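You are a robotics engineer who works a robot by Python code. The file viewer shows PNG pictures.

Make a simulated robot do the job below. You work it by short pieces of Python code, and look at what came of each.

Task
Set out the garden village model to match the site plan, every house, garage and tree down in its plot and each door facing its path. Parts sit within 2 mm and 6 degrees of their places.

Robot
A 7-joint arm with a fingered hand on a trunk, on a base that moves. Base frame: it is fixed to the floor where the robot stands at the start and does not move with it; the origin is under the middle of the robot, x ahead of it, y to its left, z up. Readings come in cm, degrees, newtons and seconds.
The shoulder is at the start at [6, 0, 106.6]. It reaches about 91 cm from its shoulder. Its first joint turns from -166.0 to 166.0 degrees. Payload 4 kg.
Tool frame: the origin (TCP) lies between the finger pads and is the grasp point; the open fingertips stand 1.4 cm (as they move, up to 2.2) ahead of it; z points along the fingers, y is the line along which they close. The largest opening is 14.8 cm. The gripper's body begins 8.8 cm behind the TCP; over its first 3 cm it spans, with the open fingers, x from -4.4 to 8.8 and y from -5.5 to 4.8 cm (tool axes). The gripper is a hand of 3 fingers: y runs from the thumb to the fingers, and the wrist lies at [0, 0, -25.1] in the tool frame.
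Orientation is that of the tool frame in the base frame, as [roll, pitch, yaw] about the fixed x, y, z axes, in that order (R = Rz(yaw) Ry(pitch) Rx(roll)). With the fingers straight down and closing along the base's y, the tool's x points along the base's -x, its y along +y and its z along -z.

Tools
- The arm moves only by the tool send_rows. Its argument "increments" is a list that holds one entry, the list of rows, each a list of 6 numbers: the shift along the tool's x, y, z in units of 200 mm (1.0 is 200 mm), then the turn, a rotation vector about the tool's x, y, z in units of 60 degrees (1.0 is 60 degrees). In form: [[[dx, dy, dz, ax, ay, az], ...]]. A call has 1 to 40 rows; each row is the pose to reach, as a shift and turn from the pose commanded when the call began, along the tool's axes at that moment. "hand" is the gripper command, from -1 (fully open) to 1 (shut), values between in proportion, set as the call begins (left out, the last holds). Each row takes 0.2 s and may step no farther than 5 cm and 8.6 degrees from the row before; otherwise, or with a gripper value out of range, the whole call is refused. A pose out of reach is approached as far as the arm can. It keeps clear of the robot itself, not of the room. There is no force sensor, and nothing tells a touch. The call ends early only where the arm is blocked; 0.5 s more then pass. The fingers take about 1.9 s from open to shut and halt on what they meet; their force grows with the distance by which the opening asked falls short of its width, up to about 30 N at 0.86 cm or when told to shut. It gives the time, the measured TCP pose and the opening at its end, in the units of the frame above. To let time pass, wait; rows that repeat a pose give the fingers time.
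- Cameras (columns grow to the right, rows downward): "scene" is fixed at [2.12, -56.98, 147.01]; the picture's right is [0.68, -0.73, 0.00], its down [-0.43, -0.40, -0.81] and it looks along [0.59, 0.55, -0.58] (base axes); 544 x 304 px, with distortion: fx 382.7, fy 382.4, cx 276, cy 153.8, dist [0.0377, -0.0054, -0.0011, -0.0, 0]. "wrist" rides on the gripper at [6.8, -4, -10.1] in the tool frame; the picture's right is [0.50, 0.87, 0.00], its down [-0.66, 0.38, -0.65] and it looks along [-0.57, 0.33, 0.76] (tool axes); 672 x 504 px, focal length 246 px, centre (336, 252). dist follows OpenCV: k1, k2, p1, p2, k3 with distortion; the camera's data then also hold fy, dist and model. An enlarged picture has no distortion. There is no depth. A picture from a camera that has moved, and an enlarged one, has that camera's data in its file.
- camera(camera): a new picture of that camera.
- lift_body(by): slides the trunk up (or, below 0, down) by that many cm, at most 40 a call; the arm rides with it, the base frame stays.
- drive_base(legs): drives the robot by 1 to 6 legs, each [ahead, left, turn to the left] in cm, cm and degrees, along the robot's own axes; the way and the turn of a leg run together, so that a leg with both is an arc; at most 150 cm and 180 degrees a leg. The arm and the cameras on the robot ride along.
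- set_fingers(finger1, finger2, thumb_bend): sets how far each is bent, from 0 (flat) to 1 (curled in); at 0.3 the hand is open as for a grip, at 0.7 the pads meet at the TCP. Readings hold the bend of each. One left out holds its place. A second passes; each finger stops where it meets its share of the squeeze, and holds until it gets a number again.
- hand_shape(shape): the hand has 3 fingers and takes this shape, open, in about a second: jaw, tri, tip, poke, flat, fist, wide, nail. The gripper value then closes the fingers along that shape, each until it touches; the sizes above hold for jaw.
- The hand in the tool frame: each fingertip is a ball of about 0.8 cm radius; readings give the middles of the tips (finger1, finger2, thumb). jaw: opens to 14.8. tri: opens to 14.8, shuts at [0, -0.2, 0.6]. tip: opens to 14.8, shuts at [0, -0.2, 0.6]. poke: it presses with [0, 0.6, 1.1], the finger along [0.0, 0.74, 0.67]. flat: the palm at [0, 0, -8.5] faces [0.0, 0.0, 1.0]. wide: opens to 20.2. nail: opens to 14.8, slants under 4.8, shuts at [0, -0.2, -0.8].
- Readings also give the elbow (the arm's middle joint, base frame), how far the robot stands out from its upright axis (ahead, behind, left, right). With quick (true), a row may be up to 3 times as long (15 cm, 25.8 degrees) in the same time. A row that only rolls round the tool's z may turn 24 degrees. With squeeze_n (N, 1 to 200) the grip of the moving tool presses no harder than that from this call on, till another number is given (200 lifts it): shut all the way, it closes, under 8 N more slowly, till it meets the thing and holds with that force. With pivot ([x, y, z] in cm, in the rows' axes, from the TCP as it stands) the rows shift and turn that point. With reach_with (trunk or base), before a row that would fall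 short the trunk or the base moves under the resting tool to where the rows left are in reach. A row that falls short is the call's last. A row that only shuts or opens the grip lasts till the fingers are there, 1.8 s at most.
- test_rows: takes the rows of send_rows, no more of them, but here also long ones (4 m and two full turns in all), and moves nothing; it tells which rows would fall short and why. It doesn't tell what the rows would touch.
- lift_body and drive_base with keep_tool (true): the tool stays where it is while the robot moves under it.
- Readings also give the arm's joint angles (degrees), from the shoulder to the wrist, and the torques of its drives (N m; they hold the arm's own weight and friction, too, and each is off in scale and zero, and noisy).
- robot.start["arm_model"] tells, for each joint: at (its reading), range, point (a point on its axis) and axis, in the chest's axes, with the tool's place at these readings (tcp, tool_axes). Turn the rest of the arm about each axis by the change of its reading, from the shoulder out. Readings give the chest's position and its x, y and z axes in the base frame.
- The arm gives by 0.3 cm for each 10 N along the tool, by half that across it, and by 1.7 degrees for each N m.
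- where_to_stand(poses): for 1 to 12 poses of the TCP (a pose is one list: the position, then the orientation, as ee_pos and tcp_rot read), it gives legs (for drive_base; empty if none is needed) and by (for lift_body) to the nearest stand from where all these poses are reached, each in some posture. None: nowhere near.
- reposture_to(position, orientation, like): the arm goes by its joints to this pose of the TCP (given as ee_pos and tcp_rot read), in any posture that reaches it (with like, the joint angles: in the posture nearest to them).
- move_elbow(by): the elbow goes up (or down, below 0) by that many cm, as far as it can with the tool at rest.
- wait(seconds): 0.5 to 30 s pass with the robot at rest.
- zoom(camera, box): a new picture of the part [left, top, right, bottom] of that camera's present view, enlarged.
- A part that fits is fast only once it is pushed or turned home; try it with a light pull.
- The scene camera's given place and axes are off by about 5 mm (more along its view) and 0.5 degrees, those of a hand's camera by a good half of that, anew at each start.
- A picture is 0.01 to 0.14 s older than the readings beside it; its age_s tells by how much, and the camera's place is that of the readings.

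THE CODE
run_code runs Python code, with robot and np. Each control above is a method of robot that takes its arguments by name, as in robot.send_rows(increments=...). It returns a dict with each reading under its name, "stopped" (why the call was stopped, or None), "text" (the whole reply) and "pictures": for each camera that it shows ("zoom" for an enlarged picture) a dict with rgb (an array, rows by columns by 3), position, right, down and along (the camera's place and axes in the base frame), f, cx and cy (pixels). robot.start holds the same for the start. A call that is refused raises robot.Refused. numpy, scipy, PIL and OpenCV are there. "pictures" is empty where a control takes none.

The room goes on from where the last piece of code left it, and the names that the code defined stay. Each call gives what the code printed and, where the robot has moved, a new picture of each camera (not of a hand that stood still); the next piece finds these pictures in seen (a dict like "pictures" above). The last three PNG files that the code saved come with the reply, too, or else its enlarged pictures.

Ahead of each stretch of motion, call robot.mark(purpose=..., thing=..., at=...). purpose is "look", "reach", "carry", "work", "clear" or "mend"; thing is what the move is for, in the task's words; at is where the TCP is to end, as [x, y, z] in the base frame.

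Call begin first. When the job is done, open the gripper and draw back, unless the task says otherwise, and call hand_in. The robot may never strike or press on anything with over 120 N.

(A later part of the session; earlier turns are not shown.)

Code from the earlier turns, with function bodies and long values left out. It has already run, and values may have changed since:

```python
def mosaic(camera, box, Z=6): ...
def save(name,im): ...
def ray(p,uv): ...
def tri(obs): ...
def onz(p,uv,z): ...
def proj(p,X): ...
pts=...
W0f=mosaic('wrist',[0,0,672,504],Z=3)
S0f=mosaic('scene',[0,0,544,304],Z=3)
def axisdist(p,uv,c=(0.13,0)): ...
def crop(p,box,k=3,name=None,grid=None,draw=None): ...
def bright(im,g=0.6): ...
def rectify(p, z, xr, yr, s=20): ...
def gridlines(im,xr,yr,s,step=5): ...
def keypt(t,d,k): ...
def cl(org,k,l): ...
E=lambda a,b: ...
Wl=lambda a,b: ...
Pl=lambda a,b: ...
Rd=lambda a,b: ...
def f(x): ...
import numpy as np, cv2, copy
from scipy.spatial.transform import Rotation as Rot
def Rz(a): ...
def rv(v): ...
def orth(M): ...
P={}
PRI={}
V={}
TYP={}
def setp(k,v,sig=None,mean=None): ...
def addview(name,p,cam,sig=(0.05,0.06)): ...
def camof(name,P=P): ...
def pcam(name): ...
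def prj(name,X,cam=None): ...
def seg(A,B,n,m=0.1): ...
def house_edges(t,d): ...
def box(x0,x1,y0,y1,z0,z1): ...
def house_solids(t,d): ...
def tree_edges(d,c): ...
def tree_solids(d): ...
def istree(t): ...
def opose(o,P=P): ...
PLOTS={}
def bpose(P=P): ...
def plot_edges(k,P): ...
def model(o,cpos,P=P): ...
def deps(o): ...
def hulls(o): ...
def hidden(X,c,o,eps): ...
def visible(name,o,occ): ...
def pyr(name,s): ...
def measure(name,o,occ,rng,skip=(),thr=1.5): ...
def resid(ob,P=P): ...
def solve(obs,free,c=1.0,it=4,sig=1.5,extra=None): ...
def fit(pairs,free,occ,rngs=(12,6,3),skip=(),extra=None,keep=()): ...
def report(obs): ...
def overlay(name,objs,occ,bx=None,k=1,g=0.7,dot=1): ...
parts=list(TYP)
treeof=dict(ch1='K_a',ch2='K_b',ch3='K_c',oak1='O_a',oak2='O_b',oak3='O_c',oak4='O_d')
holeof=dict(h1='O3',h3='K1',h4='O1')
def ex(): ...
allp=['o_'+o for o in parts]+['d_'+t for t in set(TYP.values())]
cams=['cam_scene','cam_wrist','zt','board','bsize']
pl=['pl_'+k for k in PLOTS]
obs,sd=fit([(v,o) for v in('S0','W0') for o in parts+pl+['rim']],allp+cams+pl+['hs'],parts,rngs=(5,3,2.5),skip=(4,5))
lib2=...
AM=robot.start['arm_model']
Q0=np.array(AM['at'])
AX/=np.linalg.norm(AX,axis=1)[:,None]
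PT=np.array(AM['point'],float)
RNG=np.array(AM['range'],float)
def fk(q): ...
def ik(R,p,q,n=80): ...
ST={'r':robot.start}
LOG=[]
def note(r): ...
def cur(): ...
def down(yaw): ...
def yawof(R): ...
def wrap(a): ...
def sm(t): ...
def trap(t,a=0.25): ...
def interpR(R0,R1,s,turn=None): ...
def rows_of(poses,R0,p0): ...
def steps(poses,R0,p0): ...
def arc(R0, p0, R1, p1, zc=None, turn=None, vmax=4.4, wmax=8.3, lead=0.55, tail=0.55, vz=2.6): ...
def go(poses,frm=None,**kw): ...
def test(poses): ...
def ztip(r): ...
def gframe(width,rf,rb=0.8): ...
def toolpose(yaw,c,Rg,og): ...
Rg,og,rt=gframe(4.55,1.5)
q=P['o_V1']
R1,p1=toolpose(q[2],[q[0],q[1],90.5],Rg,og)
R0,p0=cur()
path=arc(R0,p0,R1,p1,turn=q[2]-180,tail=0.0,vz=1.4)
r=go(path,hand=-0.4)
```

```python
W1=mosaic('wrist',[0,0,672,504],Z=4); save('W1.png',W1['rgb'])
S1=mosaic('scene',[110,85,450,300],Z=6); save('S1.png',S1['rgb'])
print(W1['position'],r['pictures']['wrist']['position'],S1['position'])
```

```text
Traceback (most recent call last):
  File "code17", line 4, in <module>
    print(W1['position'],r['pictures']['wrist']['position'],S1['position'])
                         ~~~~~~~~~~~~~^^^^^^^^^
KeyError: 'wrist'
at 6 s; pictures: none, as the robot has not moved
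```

View /workdir/runs/start0/W1.png

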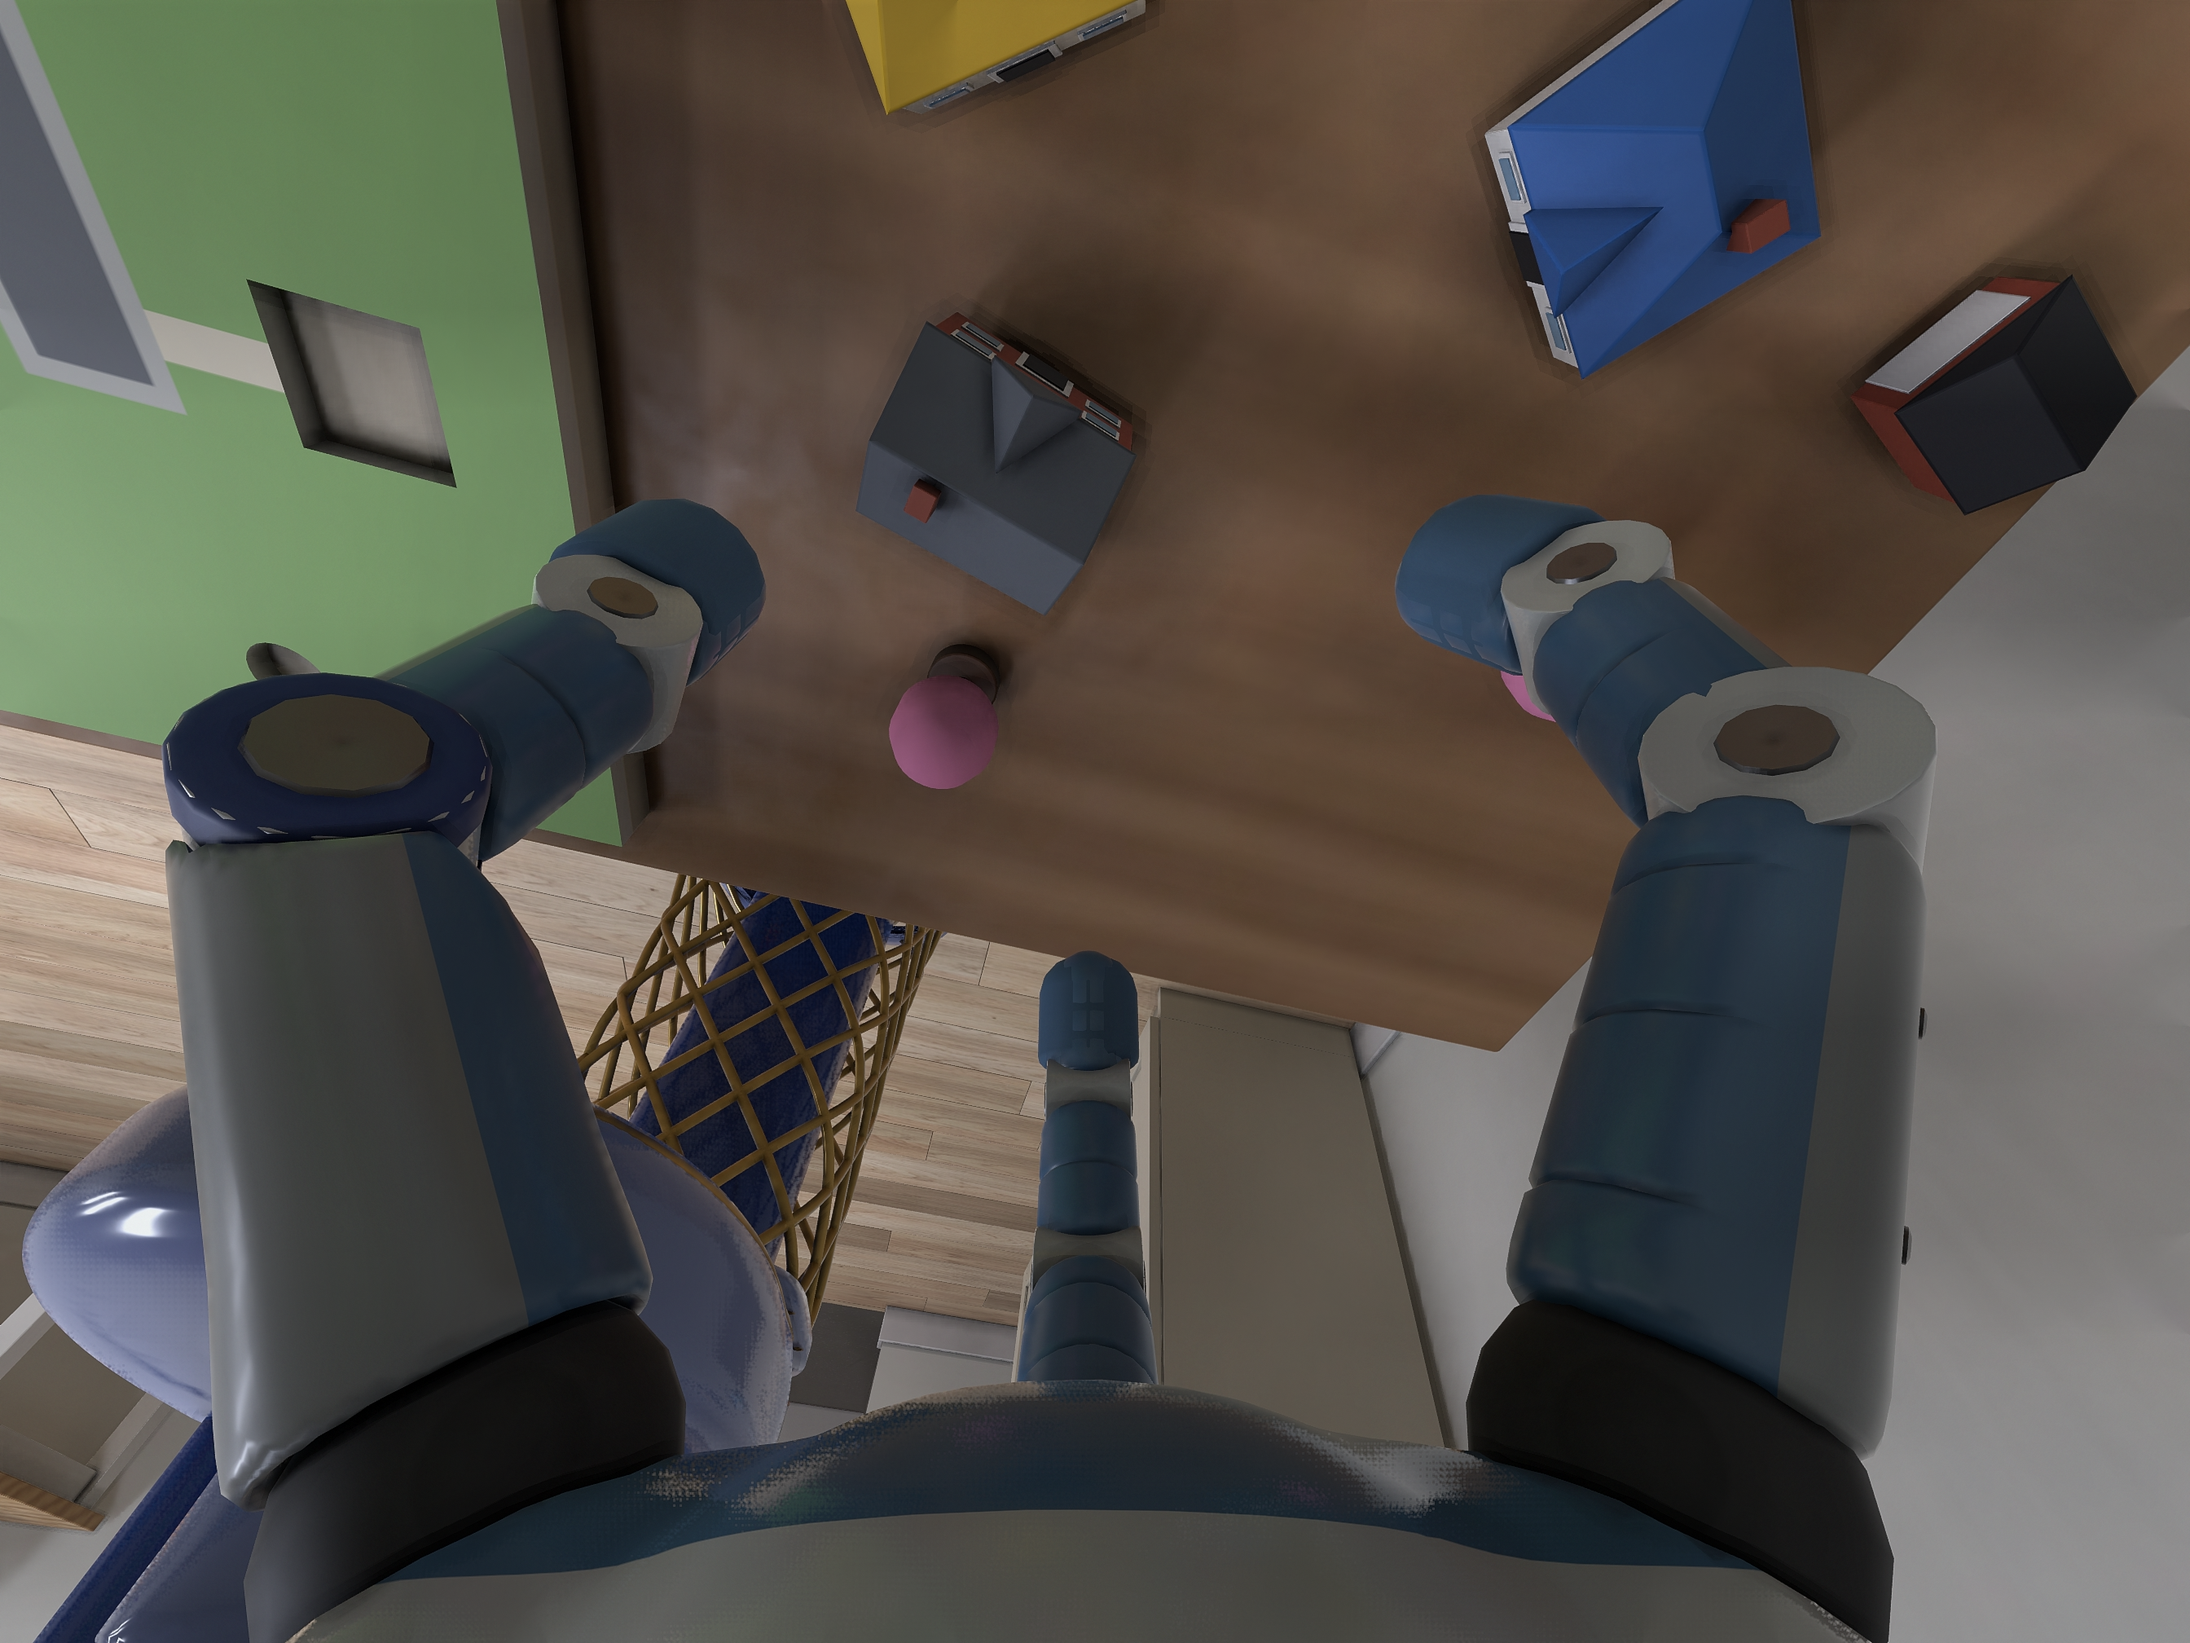

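View /workdir/runs/start0/S1.png

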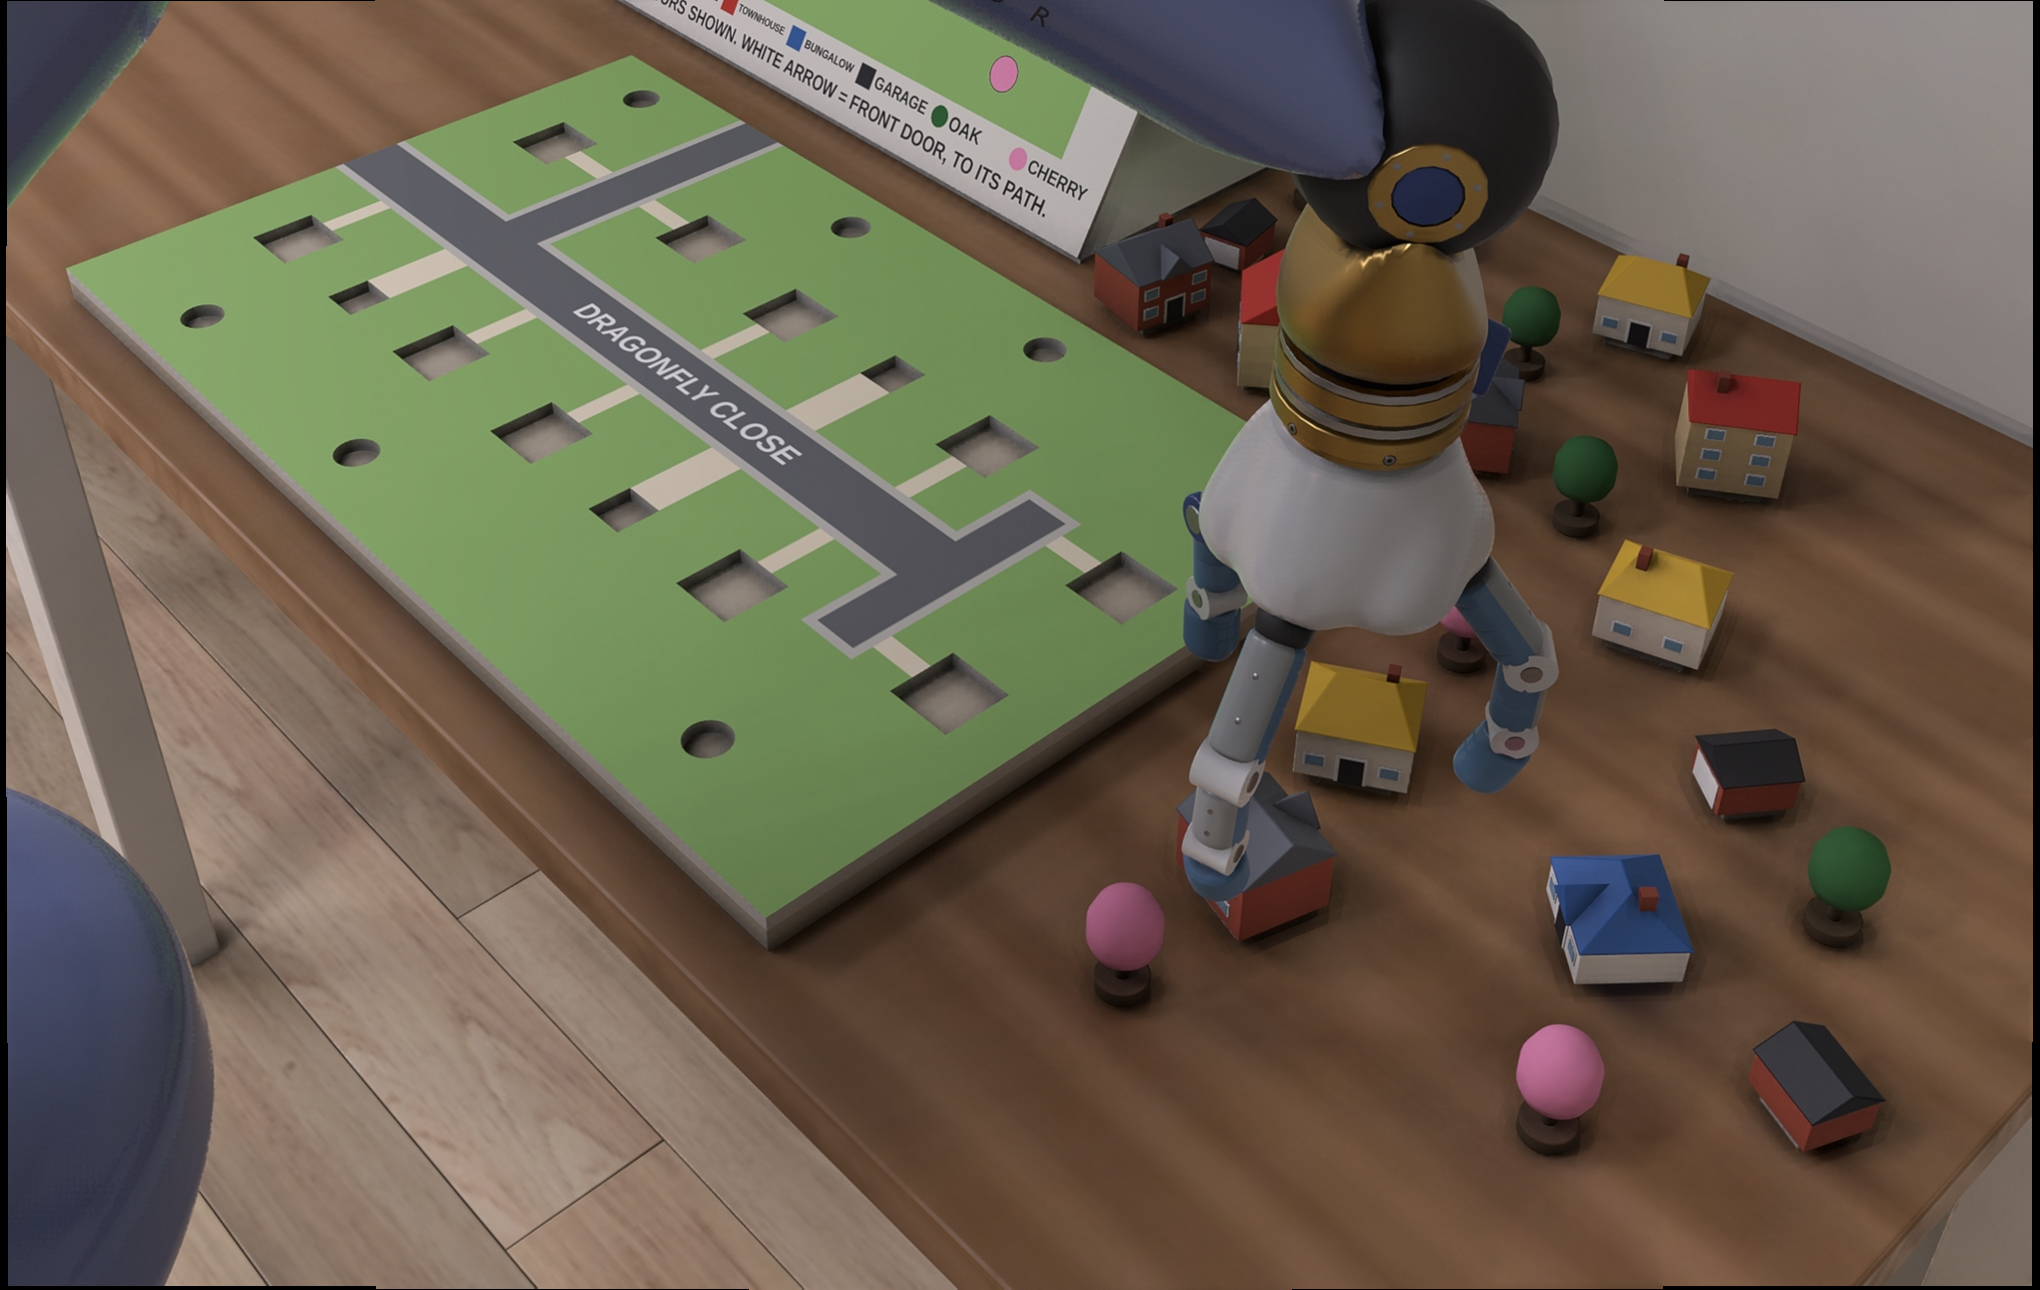

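```python
addview('W1',W1,'wrist'); addview('S1',S1,'scene',sig=(0.001,0.001))
k=2688/2212
m=np.zeros(W1['rgb'].shape[:2],np.uint8)
for poly in ([(150,720),(330,665),(400,670),(530,600),(545,550),(650,490),(760,520),(790,620),(700,720),(660,780),(520,880),(680,1300),(700,1500),(200,1600)],[(1400,560),(1470,485),(1690,520),(1710,590),(1830,665),(1970,720),(1930,1600),(1470,1500),(1510,1260),(1640,840),(1520,690),(1410,640)],[(1040,950),(1160,950),(1180,1400),(1020,1400)]):
    cv2.fillPoly(m,[(np.array(poly)*k).astype(np.int32)],1)
V['W1']['mask']=m
m=np.zeros(S1['rgb'].shape[:2],np.uint8)
cv2.fillPoly(m,[np.array([(900,0),(1570,0),(1570,180),(1490,250),(1520,330),(1490,460),(1510,560),(1570,660),(1540,770),(1470,800),(1440,750),(1480,680),(1440,630),(1320,640),(1260,800),(1255,900),(1175,910),(1185,740),(1230,670),(1175,660),(1175,490),(1260,400),(1275,220),(1280,170)])],1); V['S1']['mask']=m
PRI['v_W0']=(np.zeros(6),np.array([.06]*3+[.08]*3)); PRI['v_W1']=(np.zeros(6),np.array([.06]*3+[.08]*3))
near1=['V1','B1','G2','C1','K_a','pl_Cend','pl_K3','rim']
base_obs=obs
o1,sd=fit([('W1',o) for o in near1],['v_W1'],parts,rngs=(60,40,20),skip=(4,5))
print(P['v_W1']); report(o1)
save('o1.png',overlay('W1',near1,parts,[0,0,2688,1400],0.6))
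```

```text
[ 0.02  0.1  -0.09  0.07  0.   -0.05]
W1 V1:0/135,12.3 B1:9/174,3.3 G2:6/181,6.0 C1:3/72,11.5 K_a:1/88,9.2 pl_Cend:0/40,11.6
at 6 s; pictures: o1.png
```

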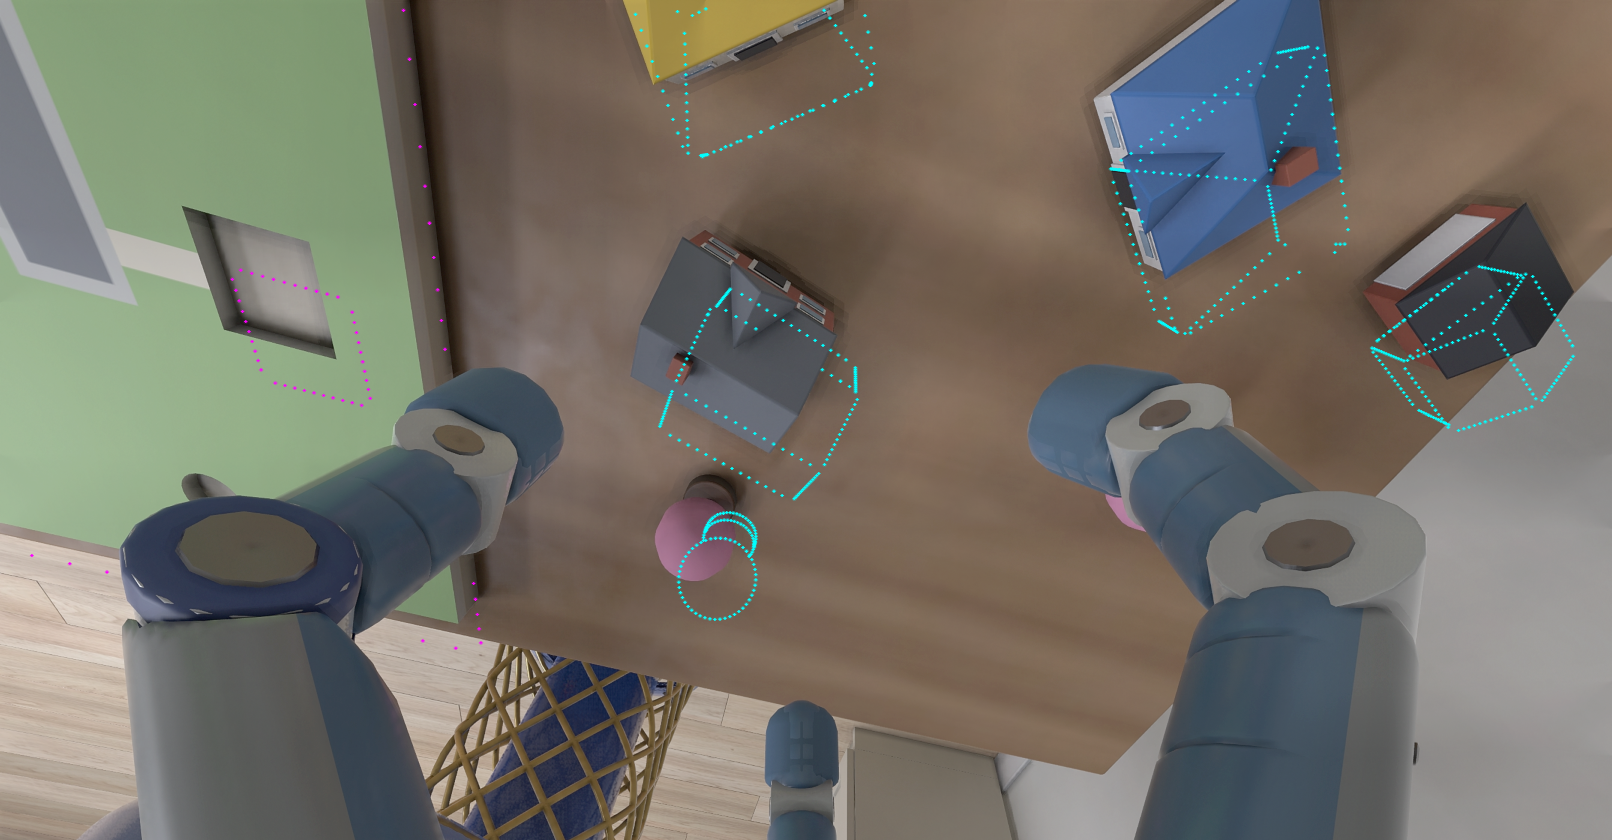

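```python
def hp(o,key):
    R,t=opose(o); return R@np.array(keypt(TYP[o],P['d_'+TYP[o]],key))+t
def pp(k,sx,sy):
    Rb,tb=bpose(); h=P['hs'][0]; return Rb@np.r_[P['pl_'+k]+[sx*h,sy*h],0]+tb
def ex():
    r=[]
    for o,key,uv in [('V1',E(1,1),(936,326)),('V1',E(1,-1),(1148,459)),('V1',E(-1,1),(864,514)),('V1',E(-1,-1),(1057,620)),('B1',E(1,-1),(1524,131)),('B1',E(1,1),(1600,383)),('B1',E(-1,1),(1838,238)),('G2',E(1,1),(1914,418)),('G2',E(1,-1),(2093,279)),('G2',E(-1,1),(1986,519))]:
        r+=list(prj('W1',hp(o,key))-np.array(uv)*2688/2212)
    for s,uv in [((1,1),(249,282)),((1,-1),(424,332)),((-1,-1),(461,492)),((-1,1),(307,452))]: r+=list(prj('W1',pp('Cend',*s))-np.array(uv)*2688/2212)
    return np.array(r)/2
P['v_W1'][:]=0
for k in list(PRI):
    if k.startswith('pl_') or k.startswith('o_'): PRI[k]=(P[k].copy(),np.where(PRI[k][1]>0.1,10,0.01))
PRI['bsize']=(P['bsize'].copy(),np.array([5.,5]))
everything=allp+cams+pl+['hs','v_W0','v_W1']
sd=solve(base_obs,everything,extra=ex,it=6,c=3)
print(ex()*2); [print(k,P[k],sd[k]) for k in cams+['v_W0','v_W1']]
pairs=[(v,o) for v in('S0','W0','S1','W1') for o in parts+pl+['rim']]
obs,sd=fit(pairs,everything,parts,rngs=(6,4,3),skip=(4,5))
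report(obs); [print(k,P[k],sd[k]) for k in cams+['v_W0','v_W1','hs']+['d_'+t for t in set(TYP.values())]]
save('o1.png',overlay('W1',near1,parts,[0,0,2688,1400],0.6))
```

```text
[ 0.7  -1.95  0.61  0.85  1.03  2.04 -1.55  1.94 -1.62 -2.46 -1.7   0.75  2.68  0.63 -1.24 -0.14 -0.06 -2.22 -0.47  2.66  0.77 -0.27 -0.06 -0.67  0.66  0.61
  0.28 -0.46]
cam_scene [-0.   -0.74  1.11 -0.5   0.06 -0.12] [0.2  0.25 0.3  0.03 0.18 0.14]
cam_wrist [0.1  0.03 0.48 0.28 0.27 0.18] [0.1  0.21 0.26 0.08 0.15 0.18]
zt [80.36] [0.33]
board [59.48 17.22 82.1  -4.7 ] [0.19 0.18 0.33 0.23]
bsize [17.89 29.81] [0.07 0.11]
v_W0 [-0.   -0.    0.   -0.03  0.01 -0.01] [0.06 0.06 0.06 0.07 0.07 0.06]
v_W1 [-0.01 -0.01 -0.01 -0.05 -0.    0.01] [0.06 0.06 0.06 0.07 0.08 0.06]
S0 V1:174/176,0.3 C1:169/172,0.2 B1:176/184,0.2 G1:150/181,0.3 G2:165/181,0.3 V2:168/171,0.3 G3:142/146,0.2 T1:169/175,0.2 B2:151/152,0.1 C2:174/178,0.1 V3:142/165,0.4 T2:124/137,0.1 C3:171/182,0.3 K_a:90/91,0.2 K_b:84/91,0.3 K_c:84/96,0.3 O_a:91/95,0.5 O_b:97/100,0.3 O_c:78/82,0.3 O_d:95/102,0.3 pl_VfarL:17/17,0.1 pl_Cfar:36/40,0.1 pl_Gfar:30/40,0.0 pl_VfarR:36/40,0.0 pl_Bend:36/40,0.1 pl_Cend:36/40,0.1 pl_Tnear:7/11,0.0 pl_O1:28/32,0.1 pl_K1:32/32,0.1 pl_O2:32/32,0.0 pl_O3:32/32,0.1 pl_K2:9/9,0.0 rim:110/113,0.1
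W0 V1:170/174,0.3 C1:179/186,0.3 B1:170/175,0.2 G1:174/182,0.2 G2:104/114,0.2 G3:84/87,0.2 T1:177/182,0.2 B2:164/172,0.1 C2:172/177,0.1 V3:155/171,0.3 T2:150/152,0.1 C3:170/173,0.2 K_a:86/90,0.3 K_b:84/92,0.3 K_c:88/99,0.3 O_a:91/99,0.4 O_b:98/103,0.3 O_c:38/41,0.5 O_d:92/102,0.3 pl_Tfar:35/40,0.1 pl_VfarL:36/40,0.1 pl_Cfar:37/40,0.1 pl_Gfar:30/40,0.0 pl_VfarR:9/13,0.1 pl_Bend:36/40,0.1 pl_Cend:36/40,0.1 pl_Cnear:27/30,0.1 pl_GnearL:28/40,0.1 pl_Bnear:37/40,0.0 pl_Vnear:37/40,0.1 pl_GnearR:29/40,0.1 pl_Tnear:36/40,0.0 pl_O1:26/32,0.1 pl_K1:32/32,0.1 pl_O3:32/32,0.1 pl_O4:32/32,0.1 pl_K3:32/32,0.2 rim:118/126,0.0
S1 V1:110/111,0.2 C1:162/167,0.2 B1:173/184,0.2 G1:148/181,0.3 G2:165/181,0.3 V2:166/171,0.3 G3:136/140,0.2 T1:69/76,0.5 C2:176/178,0.2 V3:29/30,0.2 T2:125/137,0.2 C3:167/182,0.2 K_a:90/91,0.2 K_b:85/91,0.3 K_c:23/23,0.2 O_a:90/95,0.5 O_b:97/100,0.3 O_c:56/60,0.3 pl_Tfar:35/40,0.1 pl_VfarL:36/40,0.1 pl_Cfar:36/40,0.0 pl_Gfar:30/40,0.0 pl_VfarR:36/40,0.0 pl_Bend:36/40,0.1 pl_Cend:36/40,0.1 pl_Cnear:35/40,0.1 pl_GnearL:29/40,0.1 pl_Bnear:36/40,0.1 pl_Vnear:36/40,0.1 pl_GnearR:30/40,0.1 pl_Tnear:36/40,0.1 pl_O1:28/32,0.1 pl_K1:32/32,0.1 pl_O2:32/32,0.0 pl_K2:32/32,0.0 pl_O4:32/32,0.1 pl_K3:32/32,0.1 rim:130/138,0.1
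W1 V1:120/132,0.2 C1:46/50,0.6 B1:141/147,0.2 G2:153/181,0.4 K_a:74/87,0.6 K_b:4/4,0.9 pl_Cend:36/40,0.1 pl_K3:14/14,0.1 rim:17/17,0.0
cam_scene [-0.02 -0.72  1.04 -0.47  0.07 -0.12] [0.19 0.25 0.3  0.02 0.18 0.14]
cam_wrist [0.1  0.02 0.45 0.23 0.28 0.19] [0.1  0.21 0.25 0.06 0.15 0.18]
zt [80.37] [0.33]
board [59.5  17.24 82.11 -4.7 ] [0.19 0.17 0.33 0.23]
bsize [17.9  29.83] [0.07 0.11]
v_W0 [-0.   -0.   -0.   -0.07  0.03 -0.01] [0.06 0.06 0.06 0.06 0.06 0.06]
v_W1 [-0.01 -0.01 -0.   -0.08  0.03  0.01] [0.06 0.06 0.06 0.06 0.06 0.06]
hs [1.73 1.13 1.07] [0.01 0.01 0.01]
d_town [1.99 2.27 4.37 5.87 2.39 0.11 1.65 0.61] [0.01 0.01 0.04 0.04 0.02 0.01 0.2  0.04]
d_oak [1.42 1.62 3.1  1.04 0.56] [0.01 0.01 0.04 0.01 0.04]
d_bung [1.98 2.28 2.26 3.74 0.79 0.1  1.69 0.58] [0.01 0.01 0.04 0.04 0.01 0.   0.2  0.04]
d_cottage [1.97 2.28 2.99 4.47 1.15 0.09 1.67 0.59] [0.01 0.01 0.04 0.04 0.01 0.   0.2  0.04]
d_cherry [1.42 1.72 3.1  1.04 0.57] [0.01 0.01 0.04 0.01 0.04]
d_garage [1.58 1.38 2.16 3.08 1.65 0.11 1.11 0.56] [0.01 0.01 0.04 0.04 0.01 0.   0.2  0.04]
d_villa [1.98 2.28 3.36 4.86 2.37 0.11 1.6  0.57] [0.01 0.01 0.04 0.04 0.01 0.   0.2  0.04]
at 6 s; pictures: o1.png
```

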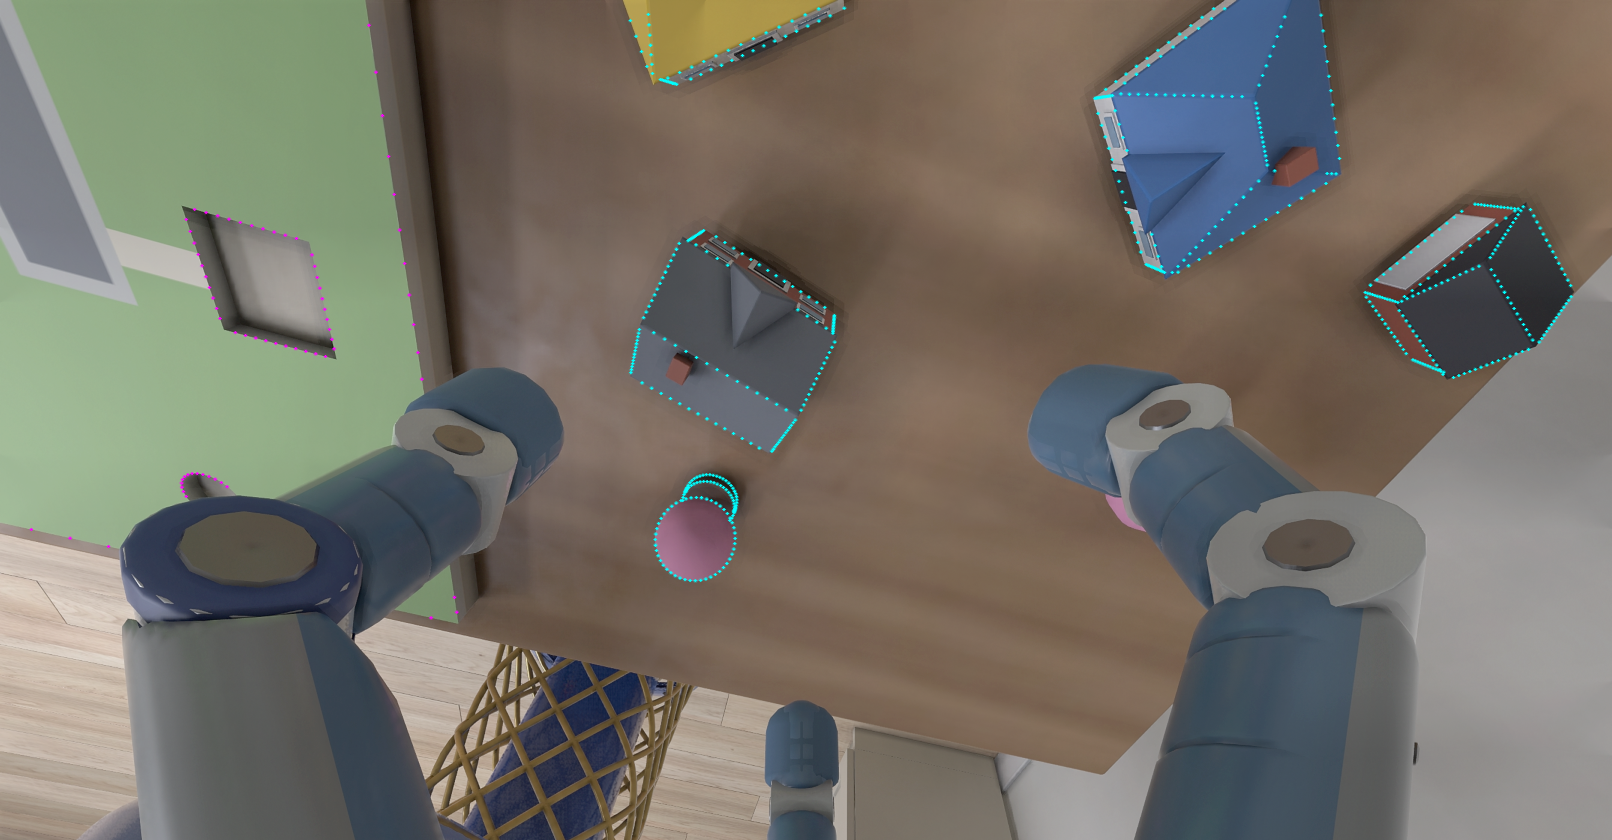

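```python
def toolof(r): return Rot.from_euler('xyz',r['tcp_rot'],degrees=True).as_matrix(),np.array(r['ee_pos'],float)
def ballcirc(name,C,rad=0.8,n=60):
    R,t=camof(name); q=t-C; D=np.linalg.norm(q); u=q/D; e1=np.cross(u,[0.01,0.013,1]); e1/=np.linalg.norm(e1); e2=np.cross(u,e1); th=np.linspace(0,2*np.pi,n,endpoint=False)
    return prj(name,C+rad*(u*rad/D+np.sqrt(1-(rad/D)**2)*(np.cos(th)[:,None]*e1+np.sin(th)[:,None]*e2)))
def tipsideal(r): return np.array([[.866*r[0],.5*r[0],0.6],[-.866*r[1],.5*r[1],0.6],[0,-r[2],0.6]])
def tipcrops(name,rd,tips,half):
    R,p=toolof(rd); out=[]
    for tp in tips:
        C=R@tp+p; c=prj(name,C); uv=ballcirc(name,C); h=max(half,np.ptp(uv[:,0])*0.9)
        def dr(im,f):
            for u in f(uv): cv2.circle(im,(int(u[0]),int(u[1])),1,(255,255,0),-1)
        out.append(cv2.resize(bright(crop(V[name]['p'],[c[0]-h,c[1]-h,c[0]+h,c[1]+h],200/h,draw=dr)),(400,400)))
    return np.hstack(out)
R1rd=ST['r']
save('c1.png',np.vstack([tipcrops('W1',R1rd,tipsideal([5.93]*3),50),tipcrops('S1',R1rd,tipsideal([5.93]*3),50),tipcrops('S0',robot.start,tipsideal([8.2]*3),50)]))
```

```text
at 6 s; pictures: c1.png
```

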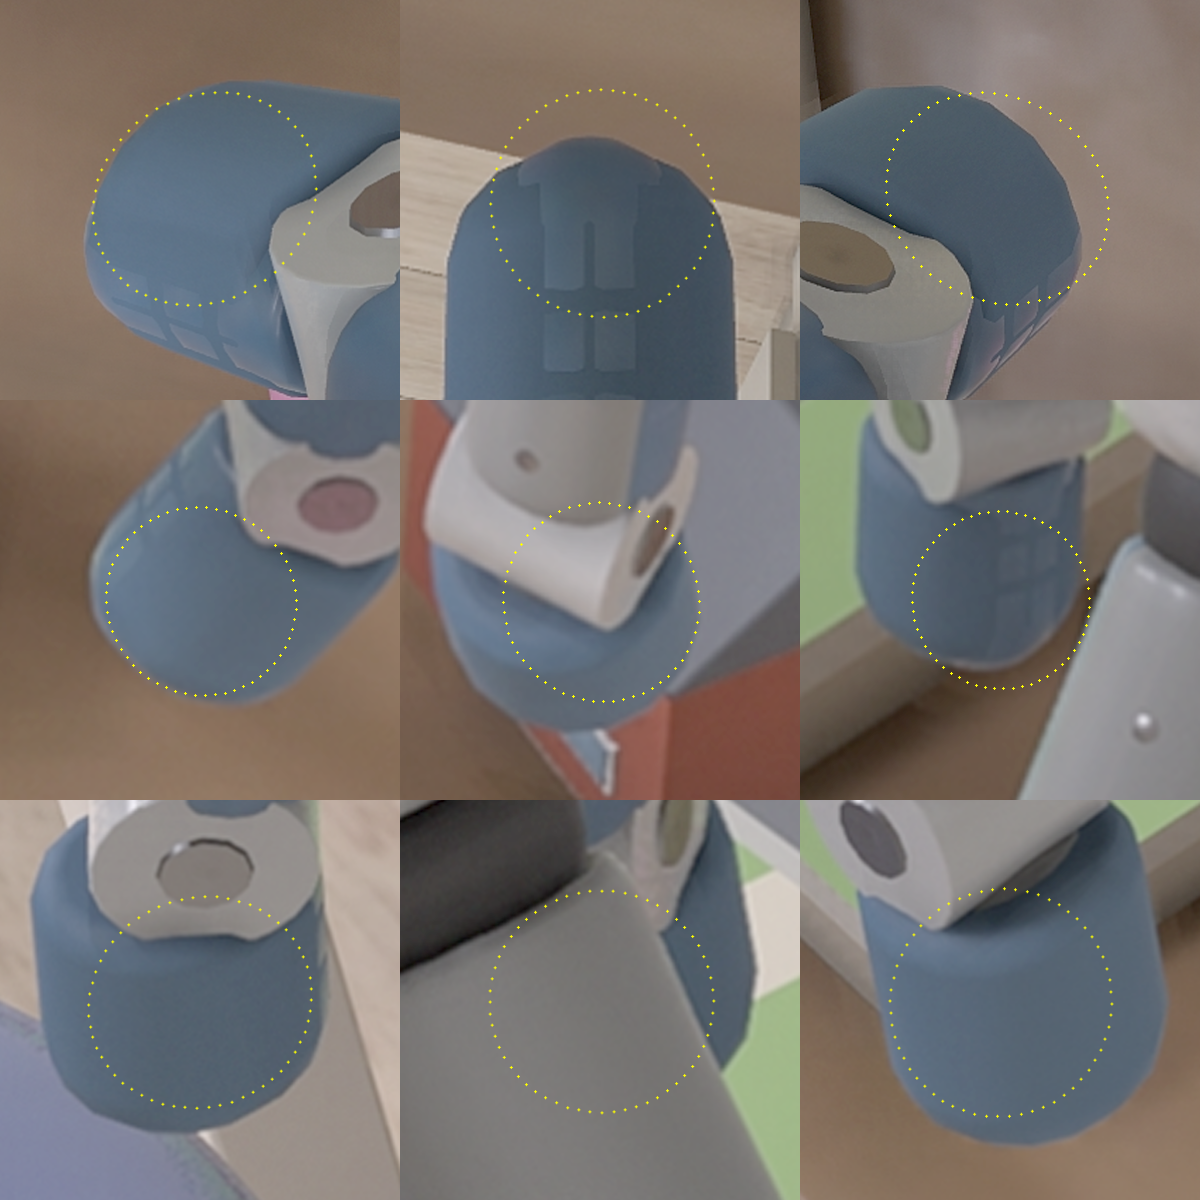

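```python
c=pcam('W1'); kk=2688/2212
def closest(p,uv,cen):
    o,d=ray(p,uv); t=-((o[:2]-cen)@d[:2])/(d[:2]@d[:2]); X=o+t*d; v=X[:2]-cen; return np.array([np.linalg.norm(v),X[2],X[0],X[1]])
for n,l in dict(chest=[(215,1435),(100,1380),(40,1320),(24,1270),(60,1190),(120,1130),(190,1100)],chestR=[(780,1450),(800,1380),(800,1330),(770,1250)],latL=[(590,1080),(625,1000),(665,935),(685,885)],latR=[(820,1330),(850,1200),(900,1060),(950,940)],colL=[(640,1130),(760,905)],colR=[(785,1250),(900,935)]).items():
    for uv in l: print(n,uv,closest(c,np.array(uv)*kk,np.array([6,0])),closest(c,np.array(uv)*kk,np.array([0,0]))[:2])
print('bottom ring',[closest(c,np.array(uv)*kk,np.array([6,0])) for uv in[(605,1120),(700,1180)]])
for z in (74,76,78,80): print(z,[onz(c,np.array(uv)*kk,z)[:2] for uv in[(190,1100),(605,1120),(700,1180),(770,1250)]])
zt=P['zt'][0]
print('table edge',onz(c,np.array((0,735))*kk,zt),onz(c,np.array((1000,950))*kk,zt),onz(c,np.array((1515,1061))*kk,zt),onz(pcam('S1'),(10,320),zt),onz(pcam('S1'),(990,1285),zt))
# finger joints
R,p=toolof(R1rd)
def infinger(uv,az,off):
    o,d=ray(c,np.array(uv)*kk); o=R.T@(o-p); d=R.T@d; e=np.array([np.cos(np.radians(az)),np.sin(np.radians(az)),0]); n=np.array([-e[1],e[0],0]); n*=np.sign(n@o)
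    X=o+d*(off-n@o)/(n@d); return np.array([X@e,X[2]])
print('f1',infinger((1795,747),30,1.05),infinger((1597,567),30,0.9),'th',infinger((342,750),270,1.1),infinger((628,603),270,0.9))
for o in parts: print(o,P['o_'+o])
Rb,tb=bpose()
for k in PLOTS: print(k,P['pl_'+k],Rb@np.r_[P['pl_'+k],0]+tb)
```

```text
chest (215, 1435) [ 8.05 92.62 10.36  6.77] [11.3  91.83]
chest (100, 1380) [12.85 91.94 13.83 10.19] [16.51 91.14]
chest (40, 1320) [15.96 90.82 16.4  12.1 ] [19.87 89.95]
chest (24, 1270) [17.64 89.62 17.89 13.03] [21.68 88.67]
chest (60, 1190) [18.87 86.96 19.02 13.65] [23.01 85.81]
chest (120, 1130) [19.02 84.3  19.17 13.73] [23.18 82.95]
chest (190, 1100) [18.   82.11 18.22 13.22] [22.07 80.56]
chestR (780, 1450) [ 16.1   89.28   3.49 -15.9 ] [15.17 87.98]
chestR (800, 1380) [ 16.03  86.01   3.48 -15.83] [15.09 84.37]
chestR (800, 1330) [ 15.18  83.5    3.39 -14.95] [14.15 81.6 ]
chestR (770, 1250) [ 11.9   79.26   3.28 -11.58] [10.53 76.99]
latL (590, 1080) [ 2.95 71.97  7.37  2.61] [ 5.74 69.28]
latL (625, 1000) [ 3.87 65.78  7.86  3.4 ] [ 6.75 62.56]
latL (665, 935) [ 4.06 59.47  7.96  3.55] [ 6.95 55.68]
latL (685, 885) [ 4.9  54.39  8.43  4.26] [ 7.88 50.18]
latR (820, 1330) [ 16.3   83.4    3.52 -16.11] [15.39 81.48]
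latR (850, 1200) [ 15.72  75.54   3.45 -15.51] [14.75 72.81]
latR (900, 1060) [ 16.21  64.35   3.5  -16.02] [15.29 60.43]
latR (950, 940) [ 17.39  51.41   3.68 -17.23] [16.59 46.08]
colL (640, 1130) [ 1.34 73.86  5.46 -1.23] [ 1.06 71.26]
colL (760, 905) [ 0.99 52.66  5.6  -0.91] [ 1.44 48.08]
colR (785, 1250) [ 12.77  79.14   3.27 -12.48] [11.49 76.84]
colR (900, 935) [ 13.01  51.41   3.28 -12.72] [11.75 46.26]
bottom ring [array([ 0.86, 74.  ,  6.37,  0.77]), array([ 6.15, 75.87,  4.01, -5.82])]
74 [array([ 1.21, 28.94]), array([6.37, 0.77]), array([ 0.  , -4.45]), array([-9.88, -8.5 ])]
76 [array([ 5.41, 25.06]), array([10.2 , -1.07]), array([ 4.29, -5.91]), array([-4.88, -9.67])]
78 [array([ 9.6 , 21.18]), array([14.02, -2.91]), array([ 8.57, -7.38]), array([  0.12, -10.84])]
80 [array([13.8, 17.3]), array([17.85, -4.76]), array([12.86, -8.84]), array([  5.12, -12.01])]
table edge [38.22 10.81 80.37] [ 35.6  -23.48  80.37] [ 33.93 -45.17  80.37] [40.68 48.7  80.37] [ 34.66 -26.59  80.37]
f1 [ 6.41 -5.3 ] [ 6.52 -1.91] th [ 6.67 -5.52] [ 6.13 -2.29]
V1 [ 53.67 -22.38 -19.91]
C1 [  62.27  -21.1  -152.34]
B1 [ 60.83 -33.81 134.76]
G1 [ 71.02 -33.59 139.93]
G2 [ 58.8  -42.7   63.01]
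V2 [  81.98    6.2  -104.81]
G3 [  88.88    5.99 -172.18]
T1 [ 81.96  -2.07 127.08]
B2 [96.66 -0.17 31.7 ]
C2 [  97.62  -13.87 -164.25]
V3 [ 82.94 -12.65 -57.82]
T2 [ 89.54 -22.75  30.95]
C3 [ 77.31 -26.16  14.52]
K_a [ 46.96 -21.68  -0.  ]
K_b [ 52.14 -36.49  -0.  ]
K_c [ 70.43 -20.77  -0.  ]
O_a [ 67.33 -39.4   -0.  ]
O_b [ 81.75 -19.47  -0.  ]
O_c [ 90.73 -10.94   0.  ]
O_d [96.55  6.62 -0.  ]
Tfar [ 8.44 23.85] [69.87 40.33 82.11]
VfarL [8.44 9.94] [68.72 26.46 82.11]
Cfar [7.45 0.99] [67.01 17.61 82.11]
Gfar [ 7.95 -6.47] [66.9  10.15 82.11]
VfarR [  7.46 -13.92] [65.79  2.76 82.11]
Bend [  4.96 -25.36] [62.36 -8.44 82.11]
Cend [ -4.98 -25.36] [52.46 -7.62 82.11]
Cnear [-7.47 24.34] [54.05 42.11 82.11]
GnearL [-7.96 17.09] [52.96 34.93 82.11]
Bnear [-7.47  9.93] [52.87 27.76 82.11]
Vnear [-7.46  1.  ] [52.14 18.85 82.11]
GnearR [-7.96 -6.46] [51.03 11.46 82.11]
Tnear [ -7.46 -13.92] [50.92  3.98 82.11]
O1 [15.1  24.86] [76.58 40.79 82.11]
K1 [15.11  5.48] [75.01 21.46 82.11]
O2 [14.91 -9.95] [73.55  6.11 82.11]
O3 [ 13.91 -23.86] [71.41 -7.68 82.11]
K2 [-14.73  20.86] [46.53 39.24 82.11]
O4 [-14.73   5.46] [45.27 23.89 82.11]
K3 [-13.92 -20.88] [43.91 -2.42 82.11]
at 6 s; pictures: none, as the robot has not moved
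```

```python
addview('W0f',W0f,'wrist'); addview('S0f',S0f,'scene')
free={'S0f':[[(165,640),(250,637),(330,645),(392,680),(422,720),(437,790),(435,840),(426,890),(415,912),(1620,912),(1620,5),(640,5),(700,400),(770,750),(690,750),(600,500),(490,560),(420,600),(420,680),(355,660),(380,500),(420,200),(380,60),(20,40),(15,520),(110,540),(165,600)]],
'W0f':[[(1480,665),(1440,650),(1398,622),(1368,592),(1343,547),(1331,500),(1329,440),(1342,345),(1362,280),(1417,150),(1487,20),(1495,3),(5,3),(5,360),(480,360),(560,440),(490,800),(630,1300),(930,1280),(960,930),(1050,930),(1070,1270),(1350,1300),(1380,1150),(1470,820),(1500,740)],[(1770,680),(1740,632),(1825,595),(1900,590),(2010,680),(2010,1500),(1770,1500)]],
'W1':[(np.array(q)*kk).tolist() for q in ([(3,3),(2200,3),(2200,480),(1400,480),(1400,600),(1640,850),(1500,1300),(1480,1460),(1170,1390),(1160,950),(1040,950),(1020,1390),(790,1440),(802,1395),(823,1345),(853,1200),(903,1060),(953,940),(685,880),(662,935),(622,1000),(587,1080),(520,880),(780,600),(700,490),(160,720),(186,1098),(118,1127),(57,1188),(21,1268),(37,1322),(97,1383),(205,1440),(30,1655),(3,1655)],)]}
xs=np.arange(-5,40,0.5); ys=np.arange(-30,30.1,1.); zs=np.arange(40,100,1.)
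G=np.stack(np.meshgrid(xs,ys,zs,indexing='ij'),-1); occ=np.ones(G.shape[:3],bool)
for v,polys in free.items():
    m=np.zeros(V[v]['p']['rgb'].shape[:2],np.uint8)
    for q in polys: cv2.fillPoly(m,[np.array(q).astype(np.int32)],1)
    R,t=camof(v); uv=prj(v,G); ok=((G-t)@R[:,2]>1)&(uv[...,0]>0)&(uv[...,1]>0)&(uv[...,0]<m.shape[1]-1)&(uv[...,1]<m.shape[0]-1)
    ii=np.where(ok[...,None],uv,0).astype(int); occ&=~(ok&(m[ii[...,1],ii[...,0]]==1))
sel=[i for i,y in enumerate(ys) if y%4==0 and abs(y)<=24]
print('y   ',ys[sel])
for k in range(len(zs)-4,0,-2):
    print(zs[k],np.array([xs[occ[:,j,k]].max() if occ[:,j,k].any() else np.nan for j in sel]))
```

```text
y    [-24. -20. -16. -12.  -8.  -4.   0.   4.   8.  12.  16.  20.  24.]
96.0 [ 9.5  7.5 14.5 18.  19.5 21.  21.  15.  28.5 32.5 37.  39.5 39.5]
94.0 [ 9.5  7.  12.5 18.  19.5 20.5 21.  15.  26.  30.5 35.  39.5 39.5]
92.0 [ 9.5  7.  10.  17.  19.5 21.  21.  22.  18.  28.5 33.  37.5 39.5]
90.0 [ 9.   7.   6.5 16.  19.5 21.  22.  22.  20.  17.  31.  35.5 39.5]
88.0 [ 8.5  4.5  4.5 14.5 19.  21.  22.  22.5 21.5 19.5 29.  33.5 38. ]
86.0 [ 1.5 -3.   4.  13.  18.  21.  22.5 23.  22.5 21.  16.5 31.5 36. ]
84.0 [ nan  nan  4.  11.  17.5 20.5 22.5 23.5 23.5 20.  16.5 18.  34. ]
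82.0 [ nan  nan  4.   8.5 16.  20.  22.5 23.5 23.5 21.  16.  12.5 32. ]
80.0 [ nan  nan  3.5  5.  15.  19.5 22.  23.5 24.  24.  16.5 11.5 19.5]
78.0 [ nan  nan  nan  1.  13.5 18.5 21.5 23.5 24.5 24.5 21.  12.  22. ]
76.0 [ nan  nan  nan  1.  11.5 17.5 21.  23.  24.5 25.  25.  16.5  8. ]
74.0 [ nan  nan  nan  0.5  9.5 16.5 12.5 23.  24.5 25.5 25.5 20.5 12. ]
72.0 [ nan  nan  nan  0.5  6.5 15.  13.5 22.5 24.5 25.5 25.5 24.5 16. ]
70.0 [ nan  nan  nan  0.5  3.5 14.  14.   5.  24.  25.5 26.  26.  20. ]
68.0 [ nan  nan  nan  0.  -0.5 12.  14.   6.  24.  25.5 26.5 26.5 24. ]
66.0 [ nan  nan  nan  0.  -2.5 10.  14.5  6.5 23.5 25.5 26.5 27.  27. ]
64.0 [ nan  nan  nan -0.5 -2.5  7.5 15.   7.  23.  25.  26.5 27.5 27. ]
62.0 [ nan  nan  2.  -0.5 -3.   5.  14.   7.  22.5 25.  26.5 27.5 27. ]
60.0 [ nan  nan  1.5 -0.5 -3.   2.  12.5  7.  22.  24.5 26.5 27.5 26.5]
58.0 [ nan  nan  1.5 -1.  -3.  -2.  10.5  7.5 20.5 24.  26.  27.5 26.5]
56.0 [ nan  nan  1.  -1.  -3.5  nan  8.5  8.5 20.  23.5 26.  27.5 26.5]
54.0 [ nan  nan  1.  -1.5 -3.5  nan  5.5  8.5 19.5 22.5 25.5 27.5 26. ]
52.0 [ nan  nan  1.  -1.5 -4.   nan  3.5  6.   0.5 21.5 25.  27.  26. ]
50.0 [ nan  nan  0.5 -1.5 -4.   nan  0.5  4.   1.  21.  24.5 27.  26. ]
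48.0 [ nan  nan  0.  -2.  -4.   nan -3.5  1.5  2.  20.5 23.5 26.5 25.5]
46.0 [ nan  nan -2.5 -2.  -4.5  nan  nan -0.5 -0.5 19.5 23.  26.  25.5]
44.0 [ nan  nan -5.  -4.5 -4.5  nan  nan -3.  -2.5 18.  22.5 25.5 25. ]
42.0 [ nan  nan  nan  nan  nan  nan  nan -5.  -5.  17.  21.5 24.  25. ]
at 6 s; pictures: none, as the robot has not moved
```

```python
PRI['bsize']=(np.array([18.,30.]),np.array([0.01,0.01]))
sd=solve(obs,everything,it=3); [print(k,P[k],sd[k]) for k in cams+['v_W0','v_W1','hs']]
OBS=list(obs)
def bend(r): return float(0.3+(8.2-r)/18.5)
def radii(rd=None):
    f=np.array((rd or ST['r'])['fingertips']); return np.linalg.norm(f[:,:2],axis=1)
def gpose(yaw,c,width,rf):
    rt=width+1.6-0.5*rf; R=down(yaw); return R,np.array(c,float)-R@[0,(0.5*rf-rt)/2,0.6],rt
def line(R0,p0,R1,p1,n,lat=0.6):
    out=[]
    for t in np.linspace(0,1,n+1)[1:]:
        s=float(sm(t/lat)); out.append((interpR(R0,R1,s),np.r_[p0[:2]+(p1-p0)[:2]*s,p0[2]+(p1-p0)[2]*sm(t)]))
    return out
q=P['o_V1']; R1,p1,rt=gpose(q[2],[q[0],q[1],P['zt'][0]+2.3],4.6,1.5); print(p1,rt)
robot.mark(purpose='reach',thing='villa',at=[float(v) for v in p1])
r=note(robot.set_fingers(finger1=bend(2.4),finger2=bend(2.4))); print(r['bend'],r['fingertips'],radii(),r['ee_pos'],r['tcp_rot'])
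```

```text
cam_scene [-0.03 -0.73  0.72 -0.46  0.09 -0.11] [0.19 0.25 0.2  0.02 0.18 0.13]
cam_wrist [ 0.14 -0.05  0.36  0.23  0.27  0.21] [0.09 0.2  0.25 0.06 0.15 0.18]
zt [80.24] [0.32]
board [59.64 17.46 81.97 -4.72] [0.16 0.1  0.32 0.23]
bsize [18. 30.] [0.01 0.01]
v_W0 [-0.   -0.    0.05 -0.06  0.02 -0.01] [0.06 0.06 0.04 0.06 0.06 0.06]
v_W1 [-0.   -0.   -0.06 -0.07  0.02  0.01] [0.06 0.06 0.04 0.06 0.06 0.06]
hs [1.74 1.14 1.08] [0.   0.01 0.  ]
[ 52.96 -24.59  83.14] 5.449999999999999
[0.61, 0.61, 0.43] [[2.17, 1.33, 0.58], [-2.19, 1.27, 0.56], [0.02, -6.05, 0.56]] [2.55 2.53 6.05] [52.1, -25.3, 91.25] [-175.8, -0.1, -20.0]
at 7 s; pictures: scene, wrist
```

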